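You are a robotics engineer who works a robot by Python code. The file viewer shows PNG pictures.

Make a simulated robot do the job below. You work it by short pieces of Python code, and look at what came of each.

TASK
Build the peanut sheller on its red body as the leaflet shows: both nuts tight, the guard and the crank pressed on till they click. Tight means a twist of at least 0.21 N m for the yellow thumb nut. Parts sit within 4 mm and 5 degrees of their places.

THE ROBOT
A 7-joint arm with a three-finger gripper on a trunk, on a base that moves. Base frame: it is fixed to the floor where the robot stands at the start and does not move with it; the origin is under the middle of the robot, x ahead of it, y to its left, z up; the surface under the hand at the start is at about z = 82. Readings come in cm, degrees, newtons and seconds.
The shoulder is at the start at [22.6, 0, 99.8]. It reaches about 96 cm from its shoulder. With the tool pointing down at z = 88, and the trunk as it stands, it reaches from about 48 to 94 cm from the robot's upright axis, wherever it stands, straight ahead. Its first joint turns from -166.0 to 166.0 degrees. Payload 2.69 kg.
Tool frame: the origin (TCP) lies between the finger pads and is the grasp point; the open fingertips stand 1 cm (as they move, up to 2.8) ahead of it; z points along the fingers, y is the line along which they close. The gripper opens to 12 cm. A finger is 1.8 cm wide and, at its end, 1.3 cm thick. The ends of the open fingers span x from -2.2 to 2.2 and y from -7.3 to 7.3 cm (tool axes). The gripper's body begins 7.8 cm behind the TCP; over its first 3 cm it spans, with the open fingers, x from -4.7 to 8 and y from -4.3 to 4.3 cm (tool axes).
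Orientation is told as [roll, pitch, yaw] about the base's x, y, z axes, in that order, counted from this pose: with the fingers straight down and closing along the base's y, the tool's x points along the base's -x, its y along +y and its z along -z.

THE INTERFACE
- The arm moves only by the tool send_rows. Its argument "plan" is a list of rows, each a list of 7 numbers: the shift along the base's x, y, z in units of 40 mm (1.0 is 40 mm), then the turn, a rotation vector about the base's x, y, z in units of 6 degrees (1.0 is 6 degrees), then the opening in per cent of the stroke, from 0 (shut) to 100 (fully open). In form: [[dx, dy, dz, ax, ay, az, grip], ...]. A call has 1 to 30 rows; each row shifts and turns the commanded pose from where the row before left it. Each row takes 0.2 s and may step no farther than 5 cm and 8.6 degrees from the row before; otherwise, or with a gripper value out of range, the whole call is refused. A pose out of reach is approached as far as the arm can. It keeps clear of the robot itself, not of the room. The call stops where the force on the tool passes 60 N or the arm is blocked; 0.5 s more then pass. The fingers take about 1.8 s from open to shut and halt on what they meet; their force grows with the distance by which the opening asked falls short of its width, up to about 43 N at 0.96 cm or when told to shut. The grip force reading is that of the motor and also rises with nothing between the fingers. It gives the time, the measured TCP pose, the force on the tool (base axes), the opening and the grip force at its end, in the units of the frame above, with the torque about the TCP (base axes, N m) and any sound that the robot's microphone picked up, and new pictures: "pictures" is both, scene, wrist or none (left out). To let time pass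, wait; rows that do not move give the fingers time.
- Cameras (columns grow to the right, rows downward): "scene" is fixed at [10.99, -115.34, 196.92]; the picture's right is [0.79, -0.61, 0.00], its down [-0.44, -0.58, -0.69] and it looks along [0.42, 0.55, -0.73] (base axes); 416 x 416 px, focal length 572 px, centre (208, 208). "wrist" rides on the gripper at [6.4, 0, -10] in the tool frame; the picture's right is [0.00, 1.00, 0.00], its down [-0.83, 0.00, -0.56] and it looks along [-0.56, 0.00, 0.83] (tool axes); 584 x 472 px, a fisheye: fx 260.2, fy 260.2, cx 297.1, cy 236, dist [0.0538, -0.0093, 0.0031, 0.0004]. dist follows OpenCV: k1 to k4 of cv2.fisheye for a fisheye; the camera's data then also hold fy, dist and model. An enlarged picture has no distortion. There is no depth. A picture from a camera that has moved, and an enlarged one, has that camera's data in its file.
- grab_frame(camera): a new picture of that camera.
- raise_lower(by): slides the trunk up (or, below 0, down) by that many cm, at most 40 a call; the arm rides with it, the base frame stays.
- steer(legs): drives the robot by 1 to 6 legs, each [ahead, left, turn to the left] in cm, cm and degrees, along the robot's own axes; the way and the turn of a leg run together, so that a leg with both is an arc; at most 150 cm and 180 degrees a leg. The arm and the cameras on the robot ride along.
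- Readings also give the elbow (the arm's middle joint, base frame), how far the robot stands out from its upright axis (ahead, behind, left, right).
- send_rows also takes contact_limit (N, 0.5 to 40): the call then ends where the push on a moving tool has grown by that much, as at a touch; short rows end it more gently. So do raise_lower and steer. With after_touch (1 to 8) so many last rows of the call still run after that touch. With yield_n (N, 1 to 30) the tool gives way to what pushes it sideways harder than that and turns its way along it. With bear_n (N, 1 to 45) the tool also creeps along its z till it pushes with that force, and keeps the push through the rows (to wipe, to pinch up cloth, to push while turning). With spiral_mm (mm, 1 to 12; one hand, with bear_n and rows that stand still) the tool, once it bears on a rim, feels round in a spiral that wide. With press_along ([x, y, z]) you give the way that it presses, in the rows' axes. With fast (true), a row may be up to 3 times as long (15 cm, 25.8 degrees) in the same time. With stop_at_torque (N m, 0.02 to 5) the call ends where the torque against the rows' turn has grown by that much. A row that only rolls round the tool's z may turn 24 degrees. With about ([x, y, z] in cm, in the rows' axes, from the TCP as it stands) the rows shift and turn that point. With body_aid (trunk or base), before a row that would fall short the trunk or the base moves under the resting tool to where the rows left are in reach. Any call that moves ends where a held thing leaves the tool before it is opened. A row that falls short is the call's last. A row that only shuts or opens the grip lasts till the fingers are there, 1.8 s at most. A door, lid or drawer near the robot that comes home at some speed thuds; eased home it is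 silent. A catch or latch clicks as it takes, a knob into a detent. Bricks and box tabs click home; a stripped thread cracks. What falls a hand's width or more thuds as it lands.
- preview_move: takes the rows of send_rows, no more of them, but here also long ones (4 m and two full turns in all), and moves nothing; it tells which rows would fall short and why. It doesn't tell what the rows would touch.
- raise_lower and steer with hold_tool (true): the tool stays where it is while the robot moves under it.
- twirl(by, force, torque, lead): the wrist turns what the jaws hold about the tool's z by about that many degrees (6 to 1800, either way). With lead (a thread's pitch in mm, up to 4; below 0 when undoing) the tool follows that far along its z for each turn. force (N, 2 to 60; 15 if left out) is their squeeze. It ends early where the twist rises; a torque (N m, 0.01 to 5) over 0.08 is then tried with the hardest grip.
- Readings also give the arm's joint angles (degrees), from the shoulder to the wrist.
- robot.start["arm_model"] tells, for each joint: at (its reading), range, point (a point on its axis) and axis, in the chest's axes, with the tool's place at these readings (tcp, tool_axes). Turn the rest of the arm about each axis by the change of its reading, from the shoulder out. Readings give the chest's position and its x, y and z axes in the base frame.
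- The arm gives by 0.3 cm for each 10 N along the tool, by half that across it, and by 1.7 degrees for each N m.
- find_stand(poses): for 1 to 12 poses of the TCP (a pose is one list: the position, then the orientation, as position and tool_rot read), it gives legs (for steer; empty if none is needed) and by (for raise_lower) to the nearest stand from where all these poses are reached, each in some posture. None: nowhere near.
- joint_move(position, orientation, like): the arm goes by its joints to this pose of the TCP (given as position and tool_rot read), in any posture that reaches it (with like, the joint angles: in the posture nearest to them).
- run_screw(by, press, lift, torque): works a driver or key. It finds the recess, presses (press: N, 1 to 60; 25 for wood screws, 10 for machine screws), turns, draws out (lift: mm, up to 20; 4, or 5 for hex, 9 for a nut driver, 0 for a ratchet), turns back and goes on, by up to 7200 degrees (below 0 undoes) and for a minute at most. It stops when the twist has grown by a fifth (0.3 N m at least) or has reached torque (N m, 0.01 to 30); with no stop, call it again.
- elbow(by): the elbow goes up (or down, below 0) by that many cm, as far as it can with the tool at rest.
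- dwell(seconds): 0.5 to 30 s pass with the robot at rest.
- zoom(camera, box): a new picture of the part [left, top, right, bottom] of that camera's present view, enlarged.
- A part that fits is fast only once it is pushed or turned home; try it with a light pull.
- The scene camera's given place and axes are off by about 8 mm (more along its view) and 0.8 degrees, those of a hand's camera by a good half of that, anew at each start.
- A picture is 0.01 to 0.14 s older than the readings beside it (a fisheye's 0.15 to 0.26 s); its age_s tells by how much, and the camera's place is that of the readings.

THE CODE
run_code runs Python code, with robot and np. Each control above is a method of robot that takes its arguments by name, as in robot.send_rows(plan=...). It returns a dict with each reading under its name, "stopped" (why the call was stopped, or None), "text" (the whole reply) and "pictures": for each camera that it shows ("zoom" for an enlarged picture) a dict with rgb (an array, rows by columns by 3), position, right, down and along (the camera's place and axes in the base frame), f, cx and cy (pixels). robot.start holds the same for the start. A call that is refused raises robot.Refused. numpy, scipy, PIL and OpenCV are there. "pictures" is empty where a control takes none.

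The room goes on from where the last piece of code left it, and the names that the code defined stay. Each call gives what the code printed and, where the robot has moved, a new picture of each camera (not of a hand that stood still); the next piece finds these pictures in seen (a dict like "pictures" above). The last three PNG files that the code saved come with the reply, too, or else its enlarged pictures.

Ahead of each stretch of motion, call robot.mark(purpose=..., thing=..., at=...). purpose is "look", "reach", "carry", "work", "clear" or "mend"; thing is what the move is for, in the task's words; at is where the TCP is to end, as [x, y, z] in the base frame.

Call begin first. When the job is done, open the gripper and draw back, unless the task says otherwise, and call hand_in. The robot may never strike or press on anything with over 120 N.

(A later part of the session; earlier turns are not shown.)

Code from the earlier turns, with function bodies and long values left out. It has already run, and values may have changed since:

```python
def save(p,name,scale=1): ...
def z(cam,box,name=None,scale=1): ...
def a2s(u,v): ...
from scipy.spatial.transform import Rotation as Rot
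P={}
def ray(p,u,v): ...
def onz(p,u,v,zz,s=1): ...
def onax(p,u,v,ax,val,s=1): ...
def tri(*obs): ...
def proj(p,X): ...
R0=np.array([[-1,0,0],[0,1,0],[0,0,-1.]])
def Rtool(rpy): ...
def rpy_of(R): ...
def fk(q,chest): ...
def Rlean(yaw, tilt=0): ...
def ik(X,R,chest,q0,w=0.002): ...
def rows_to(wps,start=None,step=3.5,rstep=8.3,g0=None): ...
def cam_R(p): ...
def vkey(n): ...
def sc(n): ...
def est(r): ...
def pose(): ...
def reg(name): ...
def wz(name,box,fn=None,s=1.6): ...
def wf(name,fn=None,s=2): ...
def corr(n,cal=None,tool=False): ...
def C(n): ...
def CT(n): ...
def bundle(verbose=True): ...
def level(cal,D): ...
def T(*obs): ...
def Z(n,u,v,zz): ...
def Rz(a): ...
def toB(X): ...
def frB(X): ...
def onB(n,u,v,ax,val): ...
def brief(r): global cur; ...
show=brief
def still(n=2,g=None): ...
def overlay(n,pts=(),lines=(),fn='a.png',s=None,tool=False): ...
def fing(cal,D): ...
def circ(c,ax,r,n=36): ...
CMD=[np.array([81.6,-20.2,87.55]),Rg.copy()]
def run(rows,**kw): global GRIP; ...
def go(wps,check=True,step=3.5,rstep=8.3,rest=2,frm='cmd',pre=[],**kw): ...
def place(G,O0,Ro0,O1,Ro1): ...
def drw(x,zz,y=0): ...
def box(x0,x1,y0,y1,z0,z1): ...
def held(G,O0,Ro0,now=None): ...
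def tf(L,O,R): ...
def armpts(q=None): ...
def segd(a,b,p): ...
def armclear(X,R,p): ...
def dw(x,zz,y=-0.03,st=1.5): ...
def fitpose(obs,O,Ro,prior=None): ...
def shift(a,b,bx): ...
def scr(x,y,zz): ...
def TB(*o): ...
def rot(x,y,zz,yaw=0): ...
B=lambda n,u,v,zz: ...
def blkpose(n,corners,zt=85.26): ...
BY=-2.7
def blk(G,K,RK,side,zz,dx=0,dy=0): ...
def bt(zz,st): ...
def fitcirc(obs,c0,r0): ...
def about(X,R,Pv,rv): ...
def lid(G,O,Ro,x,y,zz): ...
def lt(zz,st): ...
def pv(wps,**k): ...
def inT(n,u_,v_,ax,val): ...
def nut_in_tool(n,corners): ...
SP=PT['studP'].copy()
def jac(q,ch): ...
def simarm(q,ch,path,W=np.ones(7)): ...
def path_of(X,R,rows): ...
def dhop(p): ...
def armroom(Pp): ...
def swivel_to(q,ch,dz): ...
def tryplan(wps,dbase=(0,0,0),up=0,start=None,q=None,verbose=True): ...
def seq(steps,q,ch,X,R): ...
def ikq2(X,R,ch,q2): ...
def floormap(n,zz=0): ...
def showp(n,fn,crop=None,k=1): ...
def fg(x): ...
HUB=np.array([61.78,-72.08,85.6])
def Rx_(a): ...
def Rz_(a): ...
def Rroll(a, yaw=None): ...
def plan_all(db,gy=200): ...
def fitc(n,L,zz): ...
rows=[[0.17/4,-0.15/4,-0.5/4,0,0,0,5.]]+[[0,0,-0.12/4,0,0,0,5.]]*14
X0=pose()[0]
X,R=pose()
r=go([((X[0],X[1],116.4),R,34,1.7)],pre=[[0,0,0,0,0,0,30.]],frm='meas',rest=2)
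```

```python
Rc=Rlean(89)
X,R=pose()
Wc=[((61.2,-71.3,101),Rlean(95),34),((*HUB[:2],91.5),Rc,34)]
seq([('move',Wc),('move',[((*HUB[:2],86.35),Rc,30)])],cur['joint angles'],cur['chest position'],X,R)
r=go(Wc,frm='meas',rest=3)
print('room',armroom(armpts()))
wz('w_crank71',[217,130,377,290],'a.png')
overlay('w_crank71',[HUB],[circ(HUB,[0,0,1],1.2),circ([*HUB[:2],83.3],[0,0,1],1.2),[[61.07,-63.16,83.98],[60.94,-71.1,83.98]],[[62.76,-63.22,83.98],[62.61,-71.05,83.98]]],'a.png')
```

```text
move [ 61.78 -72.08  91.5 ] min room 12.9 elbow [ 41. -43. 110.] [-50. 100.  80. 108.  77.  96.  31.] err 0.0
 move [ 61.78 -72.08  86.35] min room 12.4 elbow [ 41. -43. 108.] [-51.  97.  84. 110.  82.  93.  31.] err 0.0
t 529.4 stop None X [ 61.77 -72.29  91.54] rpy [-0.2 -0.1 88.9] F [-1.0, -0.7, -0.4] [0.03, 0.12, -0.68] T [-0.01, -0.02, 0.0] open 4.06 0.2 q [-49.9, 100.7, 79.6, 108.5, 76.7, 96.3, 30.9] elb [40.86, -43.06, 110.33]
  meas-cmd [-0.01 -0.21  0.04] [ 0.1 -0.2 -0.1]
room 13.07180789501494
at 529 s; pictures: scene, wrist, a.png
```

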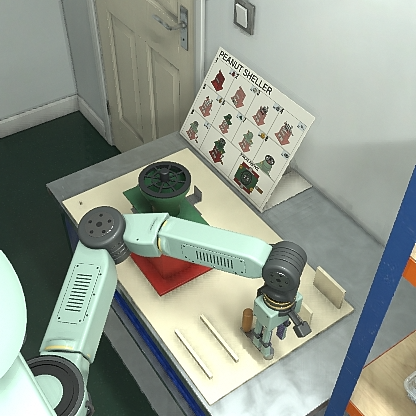

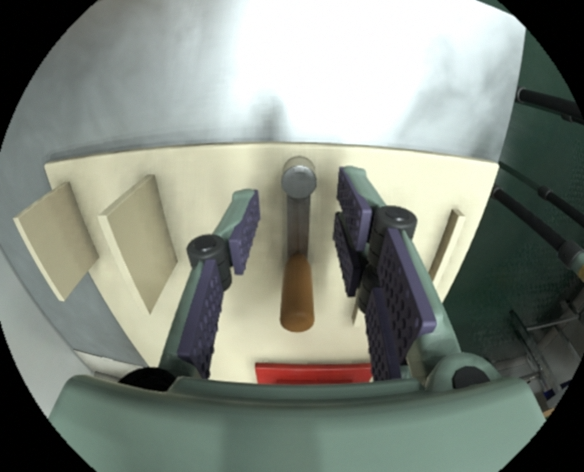

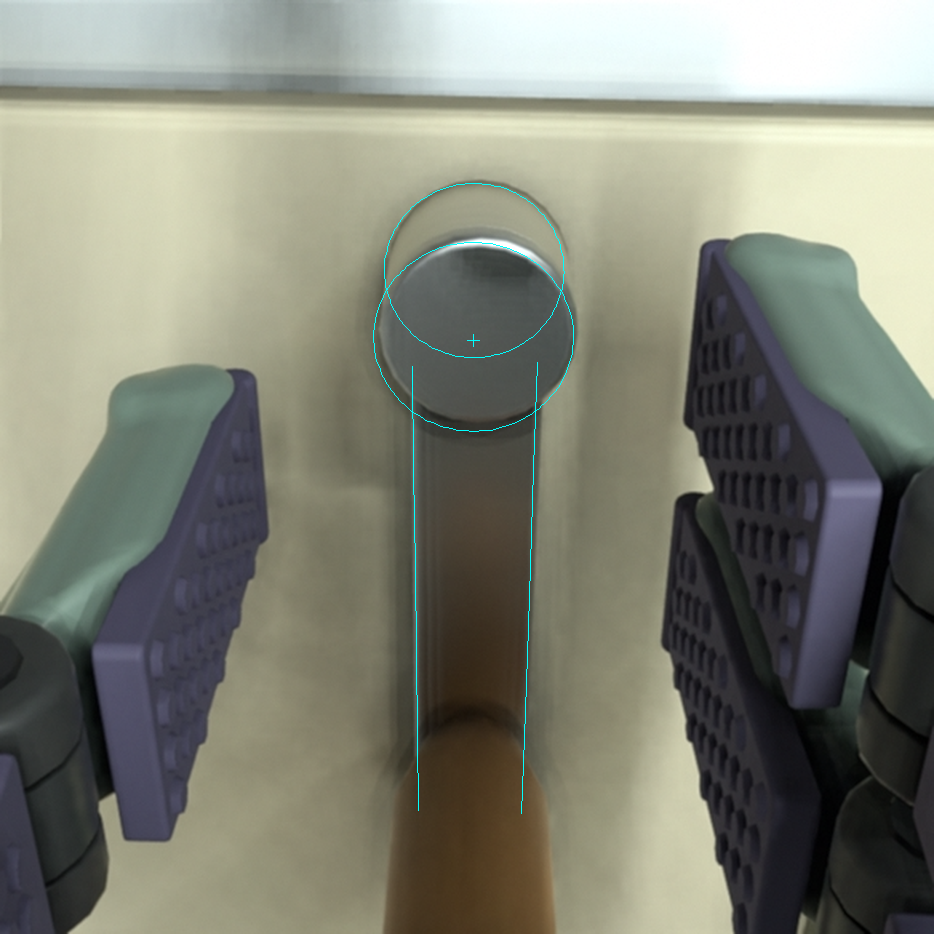

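```python
HUB=np.array([61.76,-72.13,85.6])
X,R=pose();CMD[0]=0.65*X+0.35*CMD[0]
r=go([((*HUB[:2],88.5),Rc,31),((*HUB[:2],86.38),Rc,28,1.2)],rest=2,contact_limit=6)
X,R=pose()
if not r['stopped'] and np.linalg.norm(X-[*HUB[:2],86.38])<0.25:
    run([[0,0,0,0,0,0,5.]]+still(2,5))
GK=pose()
wz('w_crank72',[217,150,377,310],'a.png')
overlay('w_crank72',[HUB],[circ(HUB,[0,0,1],1.2),circ([*HUB[:2],83.3],[0,0,1],1.2),[[61.05,-63.2,83.98],[60.92,-71.1,83.98]],[[62.74,-63.25,83.98],[62.59,-71.1,83.98]]],'a.png')
wz('w_crank72b',[237,260,357,380],'b.png')
P['s_72']=z('scene',[228,300,288,365],'c.png',2.2)
```

```text
t 532.0 stop None X [ 61.59 -72.03  86.38] rpy [-0.1 -0.2 89. ] F [-0.3, 0.1, -1.1] [-0.02, -0.17, -0.14] T [-0.02, 0.0, 0.01] open 3.42 0.0 q [-50.6, 97.2, 84.6, 110.9, 81.5, 92.5, 30.3] elb [41.04, -42.34, 107.98]
  meas-cmd [-0.17  0.1  -0.  ] [ 0.2 -0.1 -0. ]
t 533.4 stop None X [ 61.62 -72.01  86.38] rpy [-0.2 -0.2 88.9] F [1.6, 1.1, 1.3] [0.7, 0.1, 0.6] T [-0.01, -0.05, -0.03] open 2.34 42.8 q [-50.6, 97.2, 84.6, 110.9, 81.6, 92.5, 30.4] elb [40.97, -42.6, 107.76]
  meas-cmd [-0.14  0.12  0.  ] [ 0.2 -0.2 -0.1]
at 533 s; pictures: scene, wrist, a.png, b.png, c.png
```

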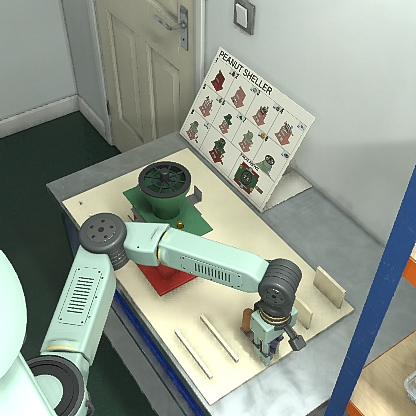

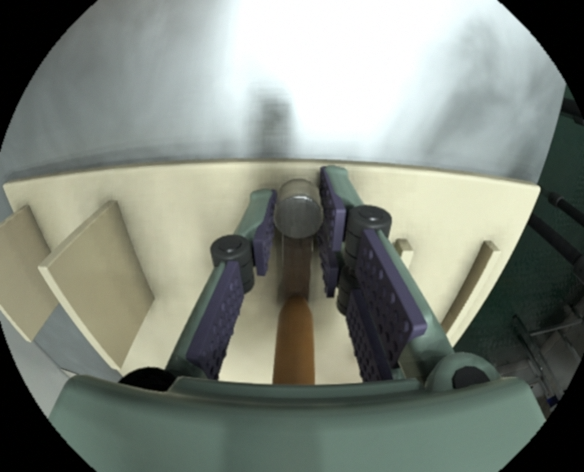

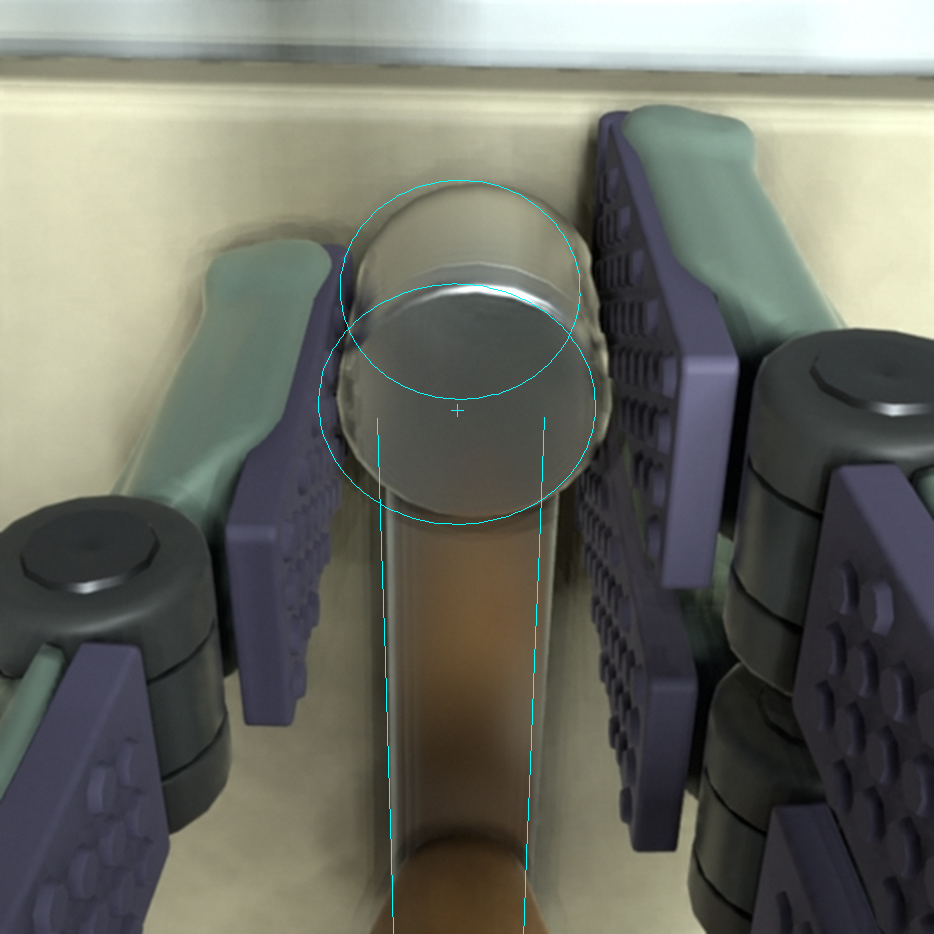

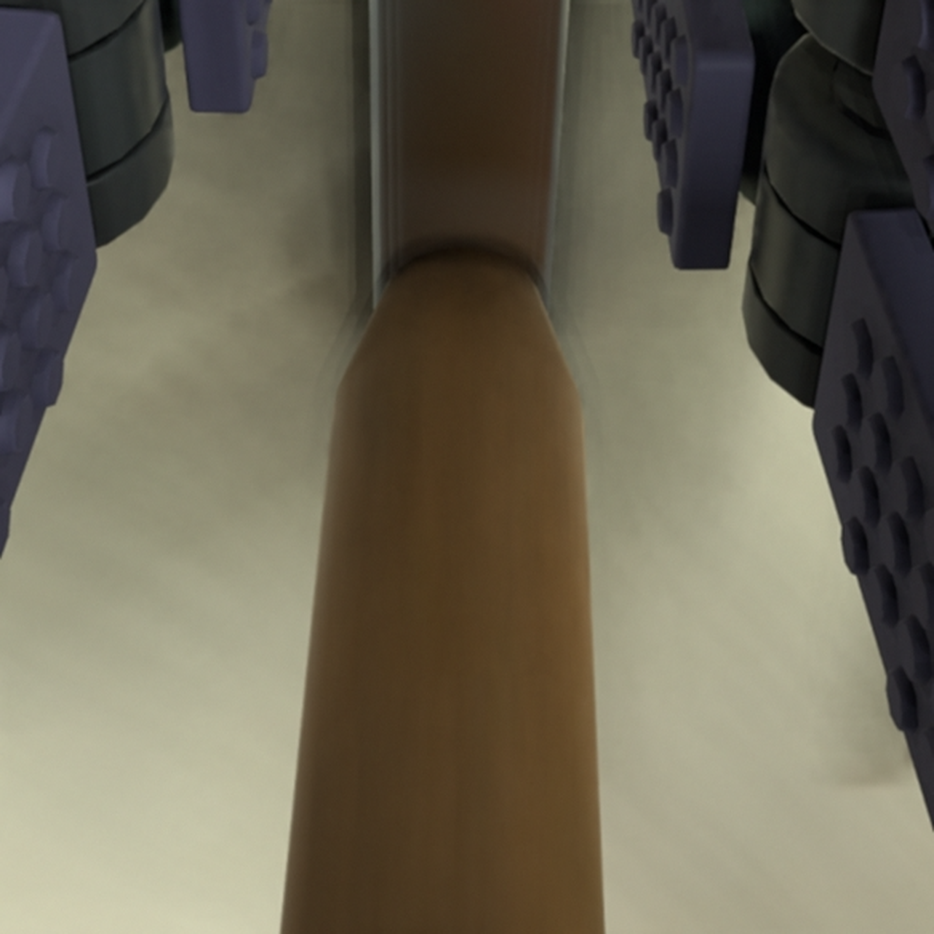

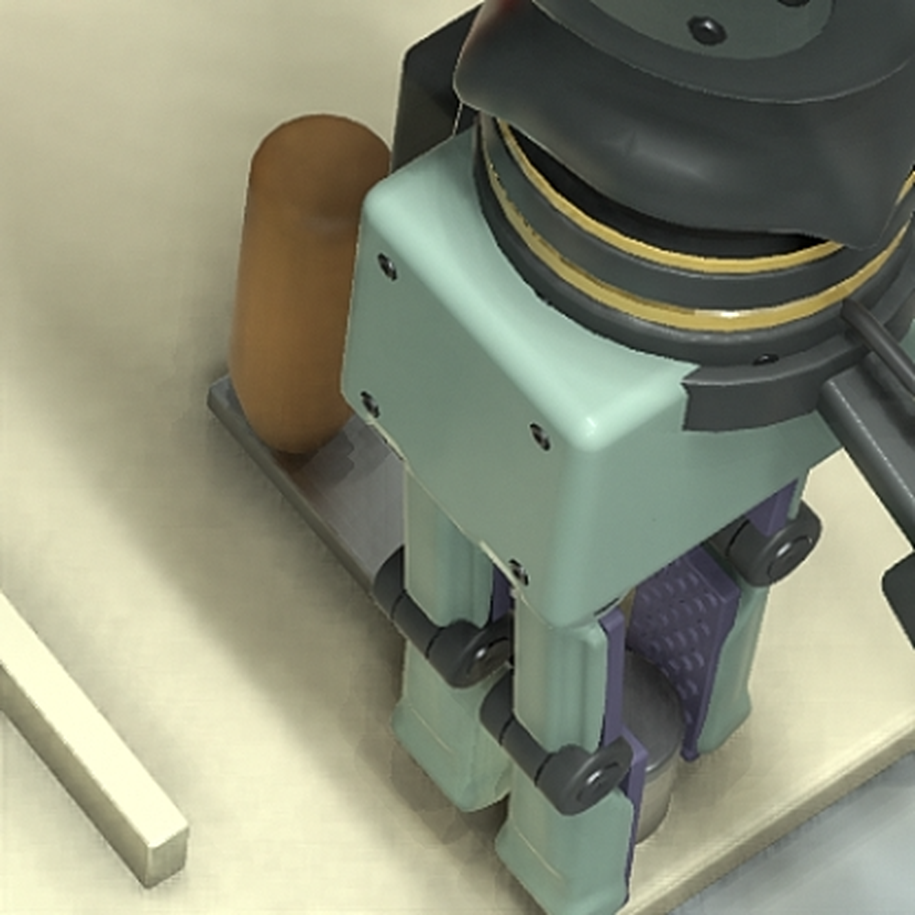

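```python
print('table corners',[Z('s_50',u,v,82).round(0) for u,v in [(104,403),(400,290)]])
X,R=pose();q=np.array(cur['joint angles']);ch=np.array(cur['chest position'])
def trial(dC,lift,W,verbose=False):
    q1=simarm(q,ch,path_of(X,R,rows_to([((*HUB[:2],92),Rc,None),(lift,Rc,None)],start=(X,R))))[-1][0]
    ch1=ch+[*dC,0];X1=np.array(lift)+[*dC,0]
    o=simarm(q1,ch1,path_of(X1,Rc,rows_to(W,start=(X1,Rc))))
    return o
Wend=[(frB([0,20,97.2]),Rroll(90),None),(frB([0,15.2,97.2]),Rroll(90),None)]
paths={'a':[((68,-14,108),Rroll(30),None),((63,-12,101),Rroll(75),None)],
 'b':[((66,-13,100),Rroll(10),None),((62,-13,98),Rroll(60),None)],
 'c':[((66,-20,116),Rroll(60),None),((62,-13,106),Rroll(90),None)],
 'd':[((66,-14,104),Rroll(45),None)]}
for dC in [(4,38),(8,38),(12,38),(4,45),(10,45),(10,30),(14,30),(0,45)]:
    for k,Wm in paths.items():
        o=trial(dC,(68-dC[0],-66,114.5),Wm+Wend)
        print(dC,k,'elbow',o[-1][1][3].round(0),'minz',round(min(a[1][3][2] for a in o)),o[-1][0].round(0),'err',round(max(a[2] for a in o),2),'j6max',round(max(a[0][5] for a in o)))
```

```text
table corners [array([47.,  9., 82.]), array([93.,  6., 82.])]
(4, 38) a elbow [28. -1. 84.] minz 84 [-79.  55.  62.  95.  35.  94.  65.] err 0.0 j6max 112
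(4, 38) b elbow [28.  0. 85.] minz 85 [-80.  57.  65.  95.  33.  93.  67.] err 0.0 j6max 111
(4, 38) c elbow [29. -2. 82.] minz 82 [-77.  52.  58.  95.  38.  96.  62.] err 0.0 j6max 112
(4, 38) d elbow [28. -1. 84.] minz 84 [-79.  55.  62.  95.  35.  94.  65.] err 0.0 j6max 111
(8, 38) a elbow [29. -1. 82.] minz 82 [-85.  51.  63. 102.  35.  95.  61.] err 0.0 j6max 112
(8, 38) b elbow [29. -0. 83.] minz 83 [-86.  54.  66. 102.  33.  93.  64.] err 0.0 j6max 112
(8, 38) c elbow [30. -3. 80.] minz 80 [-82.  48.  58. 102.  38.  97.  58.] err 0.0 j6max 112
(8, 38) d elbow [29. -1. 82.] minz 82 [-85.  52.  63. 102.  35.  95.  61.] err 0.0 j6max 111
(12, 38) a elbow [30. -2. 80.] minz 80 [-91.  48.  63. 108.  35.  96.  58.] err 0.0 j6max 112
(12, 38) b elbow [30. -1. 81.] minz 81 [-93.  51.  67. 108.  33.  94.  61.] err 0.0 j6max 112
(12, 38) c elbow [32. -4. 78.] minz 78 [-88.  44.  58. 108.  38.  99.  54.] err 0.0 j6max 112
(12, 38) d elbow [30. -2. 80.] minz 80 [-91.  48.  63. 108.  35.  96.  58.] err 0.0 j6max 111
(4, 45) a elbow [29.  5. 82.] minz 82 [-77.  52.  65. 104.  39.  85.  61.] err 0.0 j6max 111
(4, 45) b elbow [29.  6. 83.] minz 83 [-79.  54.  67. 104.  37.  84.  63.] err 0.0 j6max 111
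(4, 45) c elbow [30.  4. 81.] minz 81 [-76.  49.  61. 104.  41.  87.  59.] err 0.0 j6max 112
(4, 45) d elbow [29.  5. 82.] minz 82 [-78.  52.  65. 104.  39.  85.  62.] err 0.0 j6max 110
(10, 45) a elbow [30.  4. 79.] minz 79 [-86.  46.  66. 114.  40.  87.  56.] err 0.0 j6max 110
(10, 45) b elbow [30.  5. 80.] minz 80 [-88.  49.  69. 114.  38.  85.  59.] err 0.0 j6max 111
(10, 45) c elbow [31.  2. 78.] minz 78 [-84.  43.  62. 114.  42.  90.  53.] err 0.0 j6max 111
(10, 45) d elbow [30.  4. 79.] minz 79 [-87.  46.  66. 114.  40.  87.  57.] err 0.0 j6max 110
(10, 30) a elbow [29. -6. 86.] minz 86 [-90.  59.  66.  92.  28. 103.  68.] err 0.0 j6max 115
(10, 30) b elbow [29. -7. 85.] minz 85 [-89.  57.  64.  92.  29. 104.  66.] err 0.0 j6max 114
(10, 30) c elbow [31. -9. 82.] minz 82 [-85.  52.  55.  92.  34. 107.  60.] err 0.0 j6max 113
(10, 30) d elbow [29. -7. 85.] minz 85 [-89.  57.  64.  92.  29. 104.  66.] err 0.0 j6max 114
(14, 30) a elbow [29. -7. 85.] minz 85 [-96.  57.  67.  98.  27. 104.  66.] err 0.0 j6max 115
(14, 30) b elbow [30. -7. 84.] minz 84 [-96.  56.  65.  98.  28. 104.  64.] err 0.0 j6max 115
(14, 30) c elbow [ 33. -10.  80.] minz 80 [-89.  47.  53.  98.  33. 109.  56.] err 0.0 j6max 115
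(14, 30) d elbow [30. -8. 83.] minz 83 [-95.  54.  64.  98.  28. 105.  63.] err 0.0 j6max 115
(0, 45) a elbow [28.  5. 84.] minz 84 [-72.  55.  64.  96.  38.  85.  65.] err 0.0 j6max 111
(0, 45) b elbow [28.  6. 85.] minz 85 [-73.  57.  66.  96.  36.  84.  66.] err 0.0 j6max 111
(0, 45) c elbow [29.  4. 83.] minz 83 [-70.  53.  60.  96.  40.  87.  63.] err 0.0 j6max 112
(0, 45) d elbow [28.  5. 84.] minz 84 [-72.  55.  64.  96.  38.  85.  65.] err 0.0 j6max 111
at 533 s; pictures: none, as the robot has not moved
```

```python
def crank_pts(X,R):
    m=np.array([[0,0,3.1],[-8.9,0,3.1],[-7.8,0,-4.6],[0,3.5,2.8],[0,-3.5,2.8],[8,0,-9]]);return X+m@R.T
def dmach(p):
    b=toB(p) if len(toB(p))==3 else np.r_[toB(p),p[2]]
    d1=np.linalg.norm(np.maximum(np.abs(b[:2])-[9,14],0).tolist()+[max(p[2]-102.6,0)])
    d2=np.hypot(max(np.linalg.norm(b[:2])-5.9,0),max(p[2]-110.2,0))
    d3=np.hypot(max(np.linalg.norm(b[:2])-1.1,0),max(p[2]-112.6,0))
    return min(d1,d2,d3,p[2]-83.3)
for dC,lift in [((6,40),(62,-62,114.5)),((6,44),(62,-62,114.5)),((4,40),(64,-60,114.5))]:
    q1=simarm(q,ch,path_of(X,R,rows_to([((*HUB[:2],92),Rc,None),(lift,Rc,None)],start=(X,R))))[-1][0]
    ch1=ch+[*dC,0];Xe=frB([0,23,99.0]);Re=Rroll(90)
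    qe=ik(Xe,Re,ch1,np.array([-85,94,98,95,-4,90,100.]))[0]
    print(dC,'start',q1.round(0),'end',qe.round(0),'elbow',fk(qe,ch1)[2][3].round(0))
    for t in np.linspace(0,1,9):
        Xt,Rt,Pp=fk(q1+(qe-q1)*t,ch1);print('   ',Xt.round(1),'elb',Pp[3].round(0),'clear',round(min(dmach(p) for p in crank_pts(Xt,Rt)),1))
    o=simarm(qe,ch1,path_of(Xe,Re,rows_to(Wend,start=(Xe,Re))));print('  final',o[-1][0].round(0),o[-1][1][3].round(0),o[-1][1][5].round(0))
```

```text
(6, 40) start [-56. 119.  66.  83.  61. 115.  51.] end [-88.  94. 100.  89.  -4.  92.  99.] elbow [ 27.   8. 105.]
    [ 68.  -22.  114.5] elb [ 41.  -4. 122.] clear 8.6
    [ 66.9 -20.5 110.6] elb [ 40.  -2. 120.] clear 5.0
    [ 65.6 -19.4 107.4] elb [ 39.   0. 118.] clear 1.9
    [ 64.3 -18.5 104.8] elb [ 37.   2. 116.] clear 1.3
    [ 63.1 -17.7 102.8] elb [ 36.   4. 113.] clear 1.4
    [ 62.1 -16.9 101.4] elb [ 34.   5. 111.] clear 1.8
    [ 61.4 -15.8 100.4] elb [ 31.   6. 109.] clear 2.6
    [ 61.1 -14.4  99.7] elb [ 29.   7. 107.] clear 4.0
    [ 61.  -12.6  99. ] elb [ 27.   8. 105.] clear 5.9
  final [-88.  93. 101. 101.  -3.  80. 101.] [ 27.   8. 104.] [62.  3. 97.]
(6, 44) start [-56. 119.  66.  83.  61. 115.  51.] end [-88.  94.  99.  95.  -4.  86. 100.] elbow [ 26.  12. 105.]
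    [ 68.  -18.  114.5] elb [ 41.   0. 122.] clear 9.6
    [ 66.9 -17.  110.5] elb [ 40.   2. 120.] clear 6.4
    [ 65.6 -16.3 107.1] elb [ 39.   4. 118.] clear 4.3
    [ 64.2 -15.9 104.3] elb [ 37.   6. 116.] clear 3.8
    [ 62.9 -15.6 102.3] elb [ 35.   8. 114.] clear 3.4
    [ 61.8 -15.3 100.9] elb [ 33.   9. 111.] clear 3.2
    [ 61.2 -14.8 100. ] elb [ 31.  10. 109.] clear 3.5
    [ 60.9 -13.9  99.5] elb [ 29.  11. 107.] clear 4.5
    [ 61.  -12.6  99. ] elb [ 26.  12. 105.] clear 5.9
  final [-86.  93. 101. 106.  -3.  73. 101.] [ 27.  12. 104.] [62.  3. 97.]
(4, 40) start [-55. 119.  68.  78.  64. 115.  56.] end [-84.  93.  99.  85.  -4.  93.  99.] elbow [ 27.   8. 104.]
    [ 68.  -20.  114.5] elb [ 40.  -4. 121.] clear 9.0
    [ 66.9 -18.9 110.6] elb [ 39.  -2. 119.] clear 5.4
    [ 65.6 -18.  107.2] elb [ 38.  -0. 117.] clear 2.9
    [ 64.3 -17.4 104.6] elb [ 36.   2. 115.] clear 2.3
    [ 63.1 -16.9 102.6] elb [ 35.   3. 113.] clear 2.2
    [ 62.1 -16.3 101.2] elb [ 33.   5. 111.] clear 2.4
    [ 61.4 -15.5 100.2] elb [ 31.   6. 109.] clear 2.9
    [ 61.1 -14.3  99.6] elb [ 29.   7. 107.] clear 4.2
    [ 61.  -12.6  99. ] elb [ 27.   8. 104.] clear 5.9
  final [-85.  92. 100.  98.  -3.  80. 101.] [ 26.   8. 104.] [62.  3. 97.]
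at 533 s; pictures: none, as the robot has not moved
```

```python
lift=(66,-61,115);dC=(6,46)
q1=simarm(q,ch,path_of(X,R,rows_to([((*HUB[:2],92),Rc,None),(lift,Rc,None)],start=(X,R))))[-1][0]
ch1=ch+[*dC,0];Xe=frB([0,24,99.0]);Re=Rroll(90)
qe=ik(Xe,Re,ch1,np.array([-85,94,98,95,-4,90,100.]))[0]
print('start',q1.round(0),'end',qe.round(0),[round(min(dmach(p) for p in crank_pts(*fk(q1+(qe-q1)*t,ch1)[:2])),1) for t in np.linspace(0,1,9)])
robot.mark(purpose='carry',thing='crank',at=[float(v) for v in frB([0,17,97.2])])
r=go([((X[0],X[1],90),Rc,5),((63.5,-68,103),Rc,5),(lift,Rc,5)],frm='meas',rest=2)
if r and not r['stopped'] and pose()[0][2]>114.5 and cur['opening']>2.1:
    show(robot.steer(legs=[[6,46,0]]));CMD[0],CMD[1]=pose()
    print(cur['robot x, y, heading'],cur['chest position'],cur['trunk travel left (down, up)'])
    wz('w_crank73',[217,150,377,310],'a.png')
```

```text
start [-51. 120.  70.  73.  64. 115.  58.] end [-88.  94.  99.  97.  -4.  84. 100.] [np.float64(11.9), np.float64(9.1), np.float64(7.6), np.float64(6.8), np.float64(6.2), np.float64(5.7), np.float64(5.6), np.float64(6.0), np.float64(6.8)]
t 536.2 stop None X [ 66.12 -61.09 114.79] rpy [ 0.3  0.1 89.1] F [1.0, -0.3, -1.8] [0.01, 0.22, -0.48] T [-0.09, -0.01, 0.0] open 2.34 42.8 q [-50.4, 119.2, 70.0, 73.0, 64.9, 115.5, 57.5] elb [37.92, -46.29, 121.52]
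  meas-cmd [-0.01  0.02 -0.21] [ 0.1  0.1 -0. ]
t 540.1 stop None X [ 72.05 -16.59 114.85] rpy [ 0.2  0.2 88.6] F [-0.4, 1.4, -1.4] None T [-0.1, -0.03, 0.01] open 2.34 43.0 q [-50.4, 119.2, 70.0, 73.0, 64.9, 115.5, 57.4] elb [43.58, -1.42, 121.96]
[-1.39, -22.78, -0.5] [11.62, -22.8, 102.99] [-60.7, 0.6]
at 540 s; pictures: scene, wrist, a.png
```

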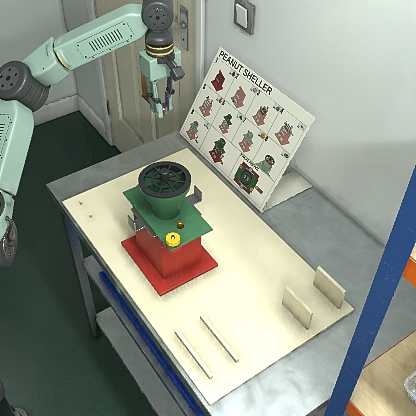

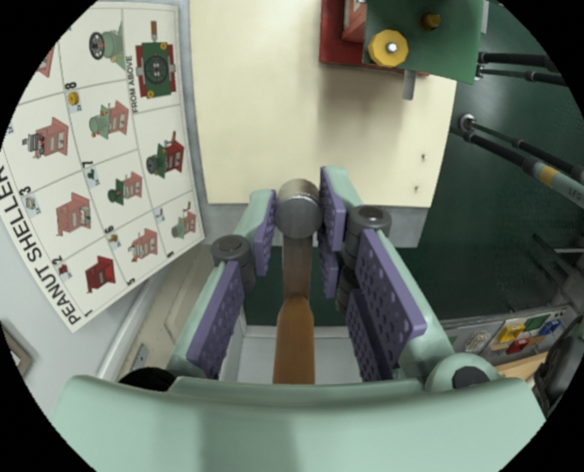

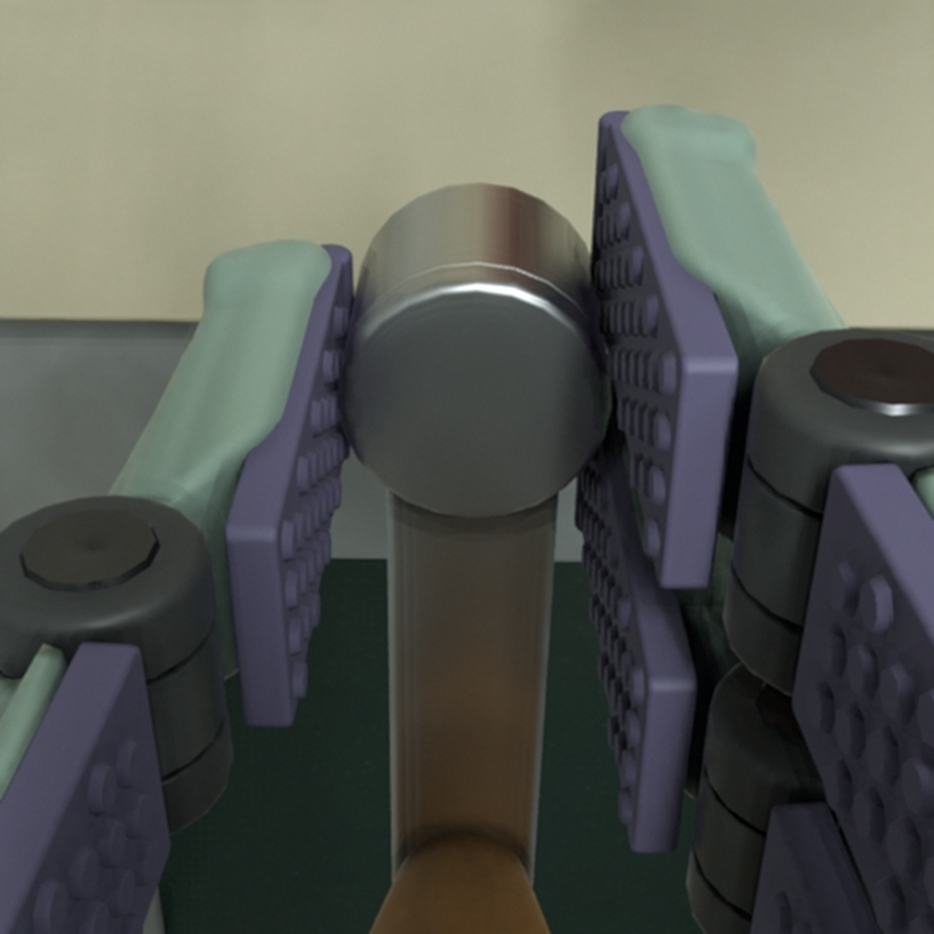

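```python
wz('w_shaft73',[372,30,452,110],'a.png')
ax=frB([0,1,0])-frB([0,0,0])
overlay('w_shaft73',[[*SP[:2],102.6]],[circ(frB([0,yy,97.2]),ax,0.6) for yy in (11.5,13.8)],'a.png')
q=np.array(cur['joint angles']);ch=np.array(cur['chest position'])
Xe=frB([0,24,98.5]);Re=Rroll(90)
qe=ik(Xe,Re,ch,np.array([-85,94,98,95,-4,90,100.]))[0]
print(q,qe.round(0),fk(qe,ch)[2].round(0),[round(float(min(dmach(p) for p in crank_pts(*fk(q+(qe-q)*t,ch)[:2]))),1) for t in np.linspace(0,1,9)])
print(Re.round(3),(Rot.from_euler('xyz',[0,90,90+BY],degrees=True).as_matrix()@R0).round(3))
```

```text
[-50.4 119.2  70.   73.   64.9 115.5  57.4] [-88.  94. 100.  96.  -3.  85. 100.] [[ 22. -23. 113.]
 [ 22. -23. 103.]
 [ 22. -12. 104.]
 [ 27.  13. 105.]
 [ 38.  15. 103.]
 [ 62.  12.  98.]
 [ 62.   5.  99.]] [11.1, 8.1, 6.8, 6.1, 5.7, 5.3, 5.3, 5.9, 6.3]
[[-0.   -1.   -0.05]
 [-0.    0.05 -1.  ]
 [ 1.   -0.   -0.  ]] [[ 0.   -1.   -0.05]
 [-0.    0.05 -1.  ]
 [ 1.    0.   -0.  ]]
at 540 s; pictures: a.png
```

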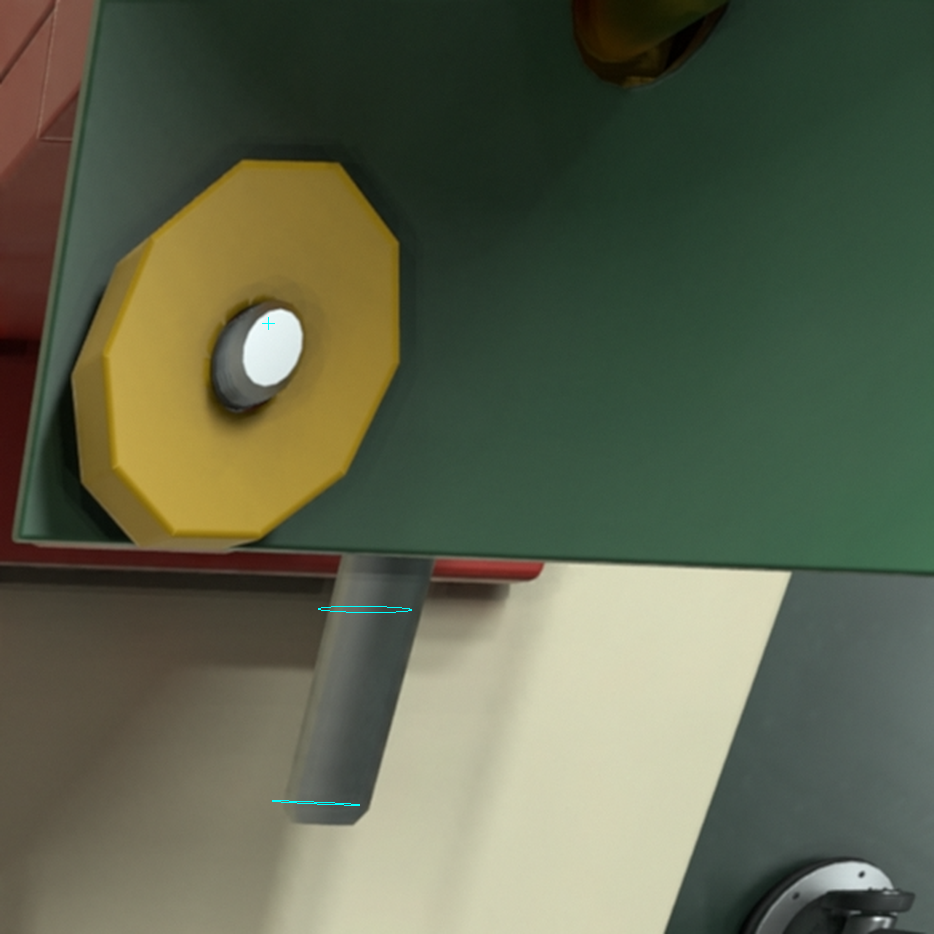

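```python
Xe=frB([0,23.5,97.4])
qe=ik(Xe,Re,ch,qe)[0]
print([round(float(min(dmach(p) for p in crank_pts(*fk(q+(qe-q)*t,ch)[:2]))),1) for t in np.linspace(0,1,9)])
robot.mark(purpose='carry',thing='crank',at=[float(v) for v in frB([0,17,97.2])])
import warnings;warnings.filterwarnings('ignore')
show(robot.joint_move(position=[float(v) for v in Xe],orientation=[0,90,90+BY],like=[float(v) for v in qe]));CMD[0],CMD[1]=pose()
print(cur['position'],cur['tool_rot'],cur['chest position'])
X,R=pose();print(toB(X).round(2),Rot.from_matrix(R@Re.T).as_rotvec(degrees=True).round(2))
wz('w_crank74',[217,110,377,270],'a.png')
overlay('w_crank74',[[*SP[:2],102.6]],[circ(frB([0,yy,97.2]),ax,0.6) for yy in (11.5,13.8)],'a.png')
```

```text
[11.1, 8.1, 6.8, 6.1, 5.6, 5.2, 5.1, 4.9, 5.2]
t 542.5 stop None X [ 61.04 -12.05  97.43] rpy [ 27.6  89.9 114.9] F [0.0, -0.6, -1.2] None T [0.01, -0.01, 0.02] open 2.34 42.6 q [-88.5, 88.8, 96.8, 95.9, 1.4, 84.8, 96.6] elb [26.25, 12.88, 101.7]
[61.02, -12.04, 97.37] [30.9, 89.8, 118.3] [11.62, -22.92, 102.98]
[-0.03 23.5  97.43] [0.13 0.06 0.04]
at 542 s; pictures: scene, wrist, a.png
```

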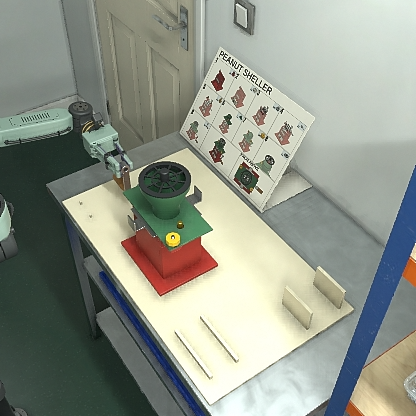

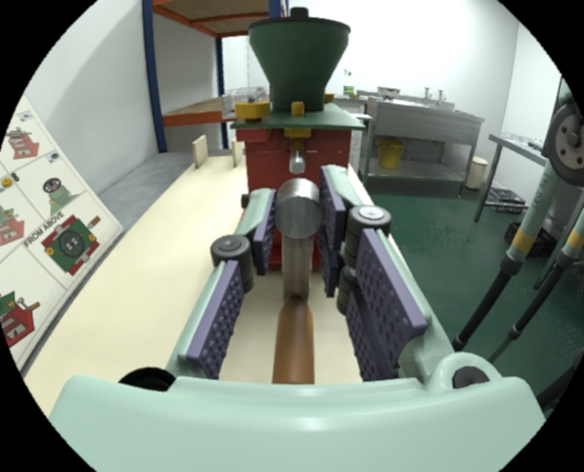

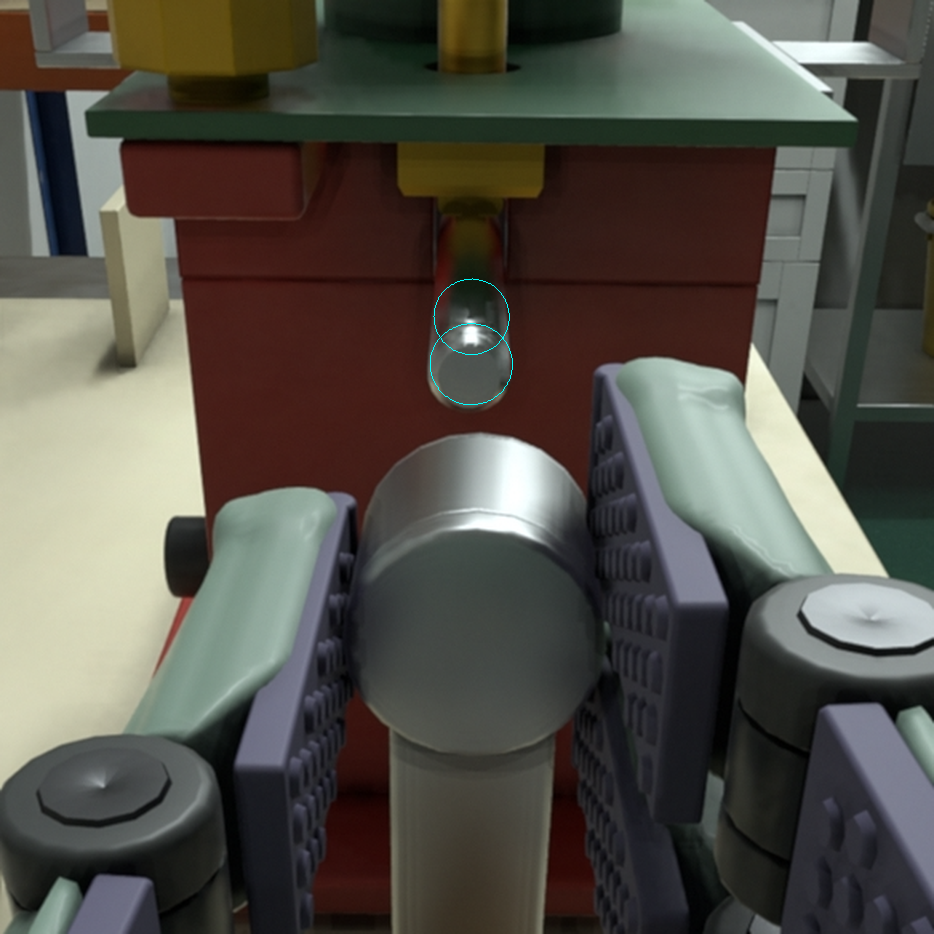

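```python
wz('w_shaft74',[272,135,322,185],'a.png')
overlay('w_shaft74',[frB([0,13.95,97.2])],[circ(frB([0,yy,97.2]),ax,rr) for yy,rr in ((13.75,.6),(13.95,.45))],'a.png')
wz('w_crank74b',[217,150,377,310],'b.png')
hc=np.array([0.1,0.03])
overlay('w_crank74b',[],[circ([*hc,zz],[0,0,1],1.2) for zz in (0.9,3.08)],'b.png',tool=True)
P['s_74']=z('scene',[100,150,160,210],'c.png',2.2)
```

```text
at 542 s; pictures: a.png, b.png, c.png
```

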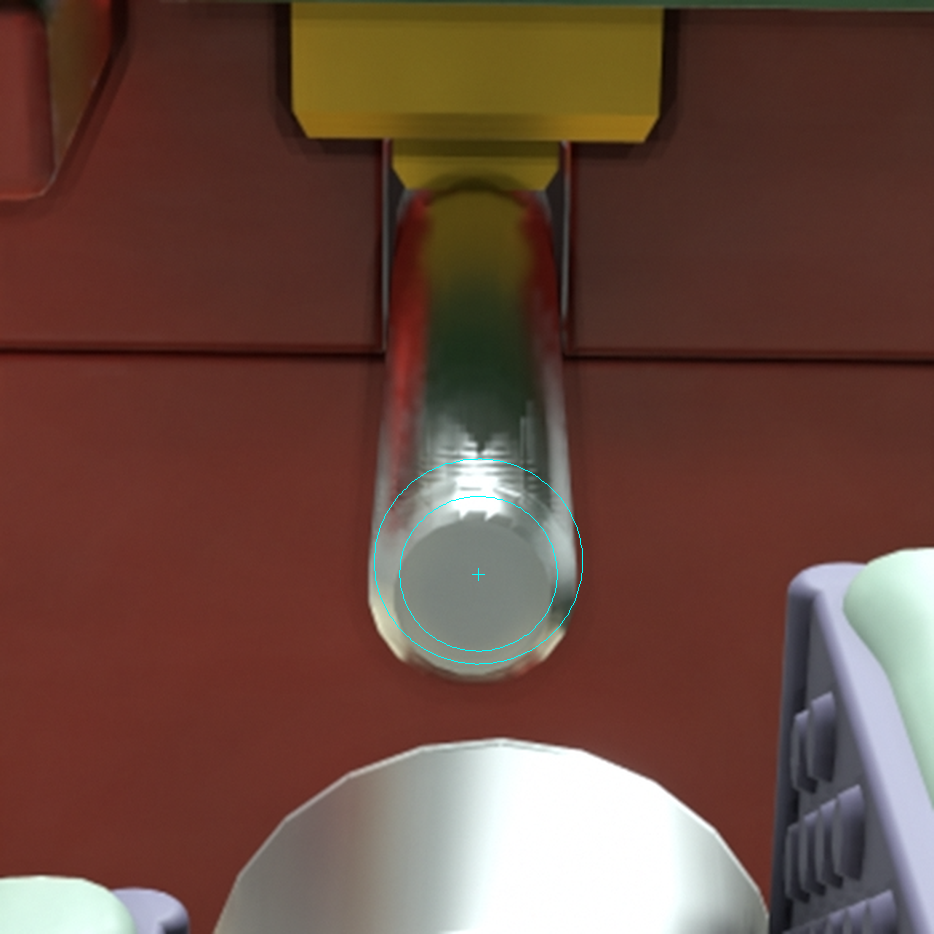

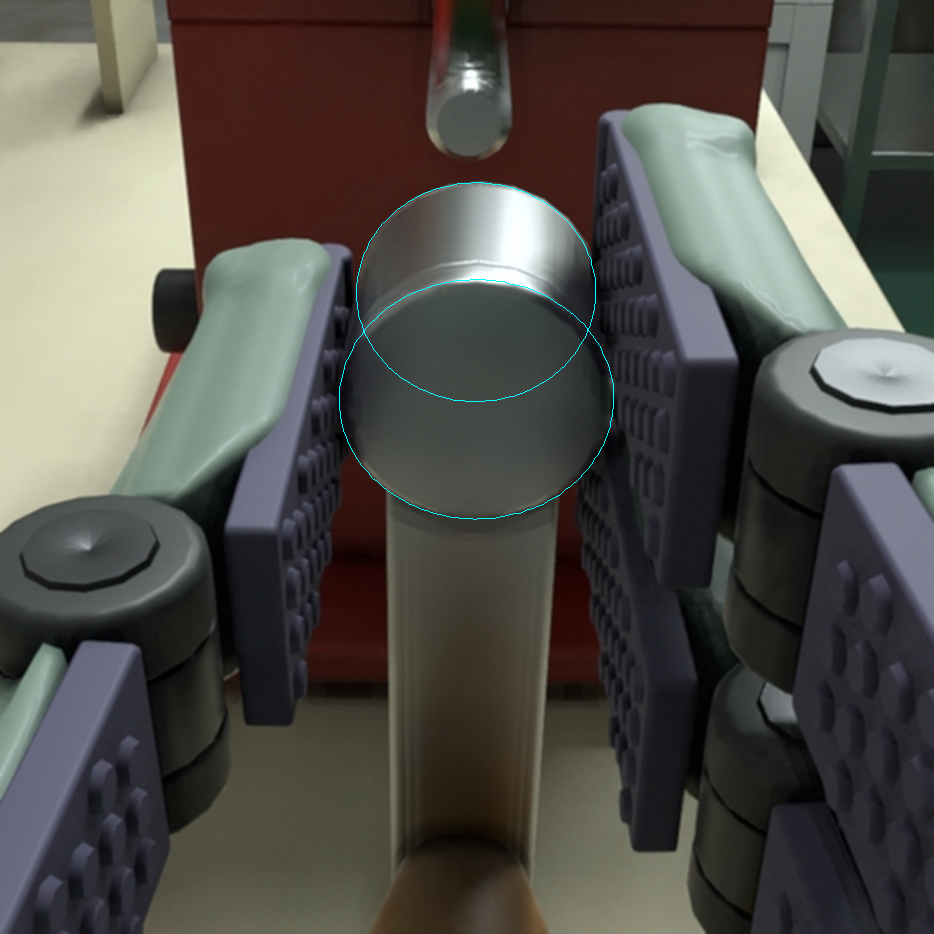

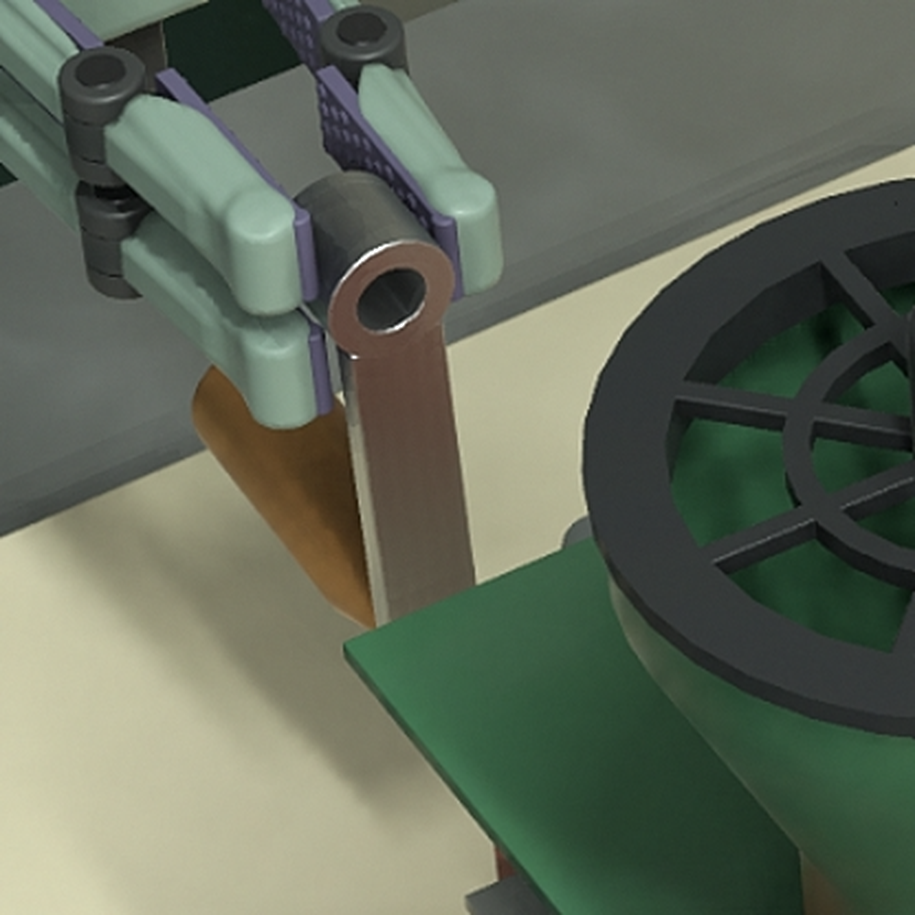

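```python
def onY(n,u,v,yy):
    o,d=ray(C(n),u/sc(n),v/sc(n));o2=toB(o);d2=toB(o+d)-o2
    return o2+d2*(yy-o2[1])/d2[1]
print([onY('w_shaft74',473,596,yy).round(2) for yy in (13.85,13.95,14.1)])
print('lid corners',B('w_crank74',88,112,100.2).round(2),B('w_crank74',857,122,100.2).round(2))
print('73: stud',B('w_shaft73',273,347,102.6).round(2),toB(SP).round(2),'end',B('w_shaft73',323,825,97.15).round(2),'lid edge',B('w_shaft73',380,553,100.2).round(2))
print('shaft root',onY('w_shaft74',474,275,8.0).round(2))
```

```text
[array([ 0.03, 13.85, 97.04]), array([ 0.03, 13.95, 97.08]), array([ 0.03, 14.1 , 97.13])]
lid corners [  5.61  11.76 100.2 ] [ -5.54  11.92 100.2 ]
73: stud [  3.89   9.67 102.6 ] [  3.98   9.49 102.6 ] end [-0.21 14.07 97.15] lid edge [  1.23  11.13 100.2 ]
shaft root [ 0.05  8.   97.36]
at 542 s; pictures: none, as the robot has not moved
```

```python
r=go([(frB([0.06,19.5,96.98]),Re,5,2.0),(frB([0.06,17.7,96.98]),Re,5,0.9)],frm='meas',rest=3)
X,R=pose();print(toB(X).round(2),Rot.from_matrix(R@Re.T).as_rotvec(degrees=True).round(2))
wz('w_crank75',[247,110,347,210],'a.png')
overlay('w_crank75',[],[circ([*hc,zz],[0,0,1],.6) for zz in (4,7,9.5)]+[circ([*hc,3.08],[0,0,1],1.2)],'a.png',tool=True)
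P['s_75']=z('scene',[110,160,160,210],'c.png',2.2)
```

```text
t 544.1 stop None X [ 60.92 -17.92  96.96] rpy [ 24.   89.8 111.3] F [0.1, 0.0, -0.9] [-0.28, -0.08, -1.18] T [0.0, -0.02, 0.0] open 2.34 42.2 q [-87.5, 87.1, 97.3, 103.8, 3.2, 75.7, 96.4] elb [27.05, 12.79, 101.27]
  meas-cmd [ 0.07 -0.07 -0.02] [ 0.2  0.1 -0. ]
[ 0.14 17.63 96.96] [ 0.23  0.09 -0.01]
at 544 s; pictures: scene, wrist, a.png, c.png
```

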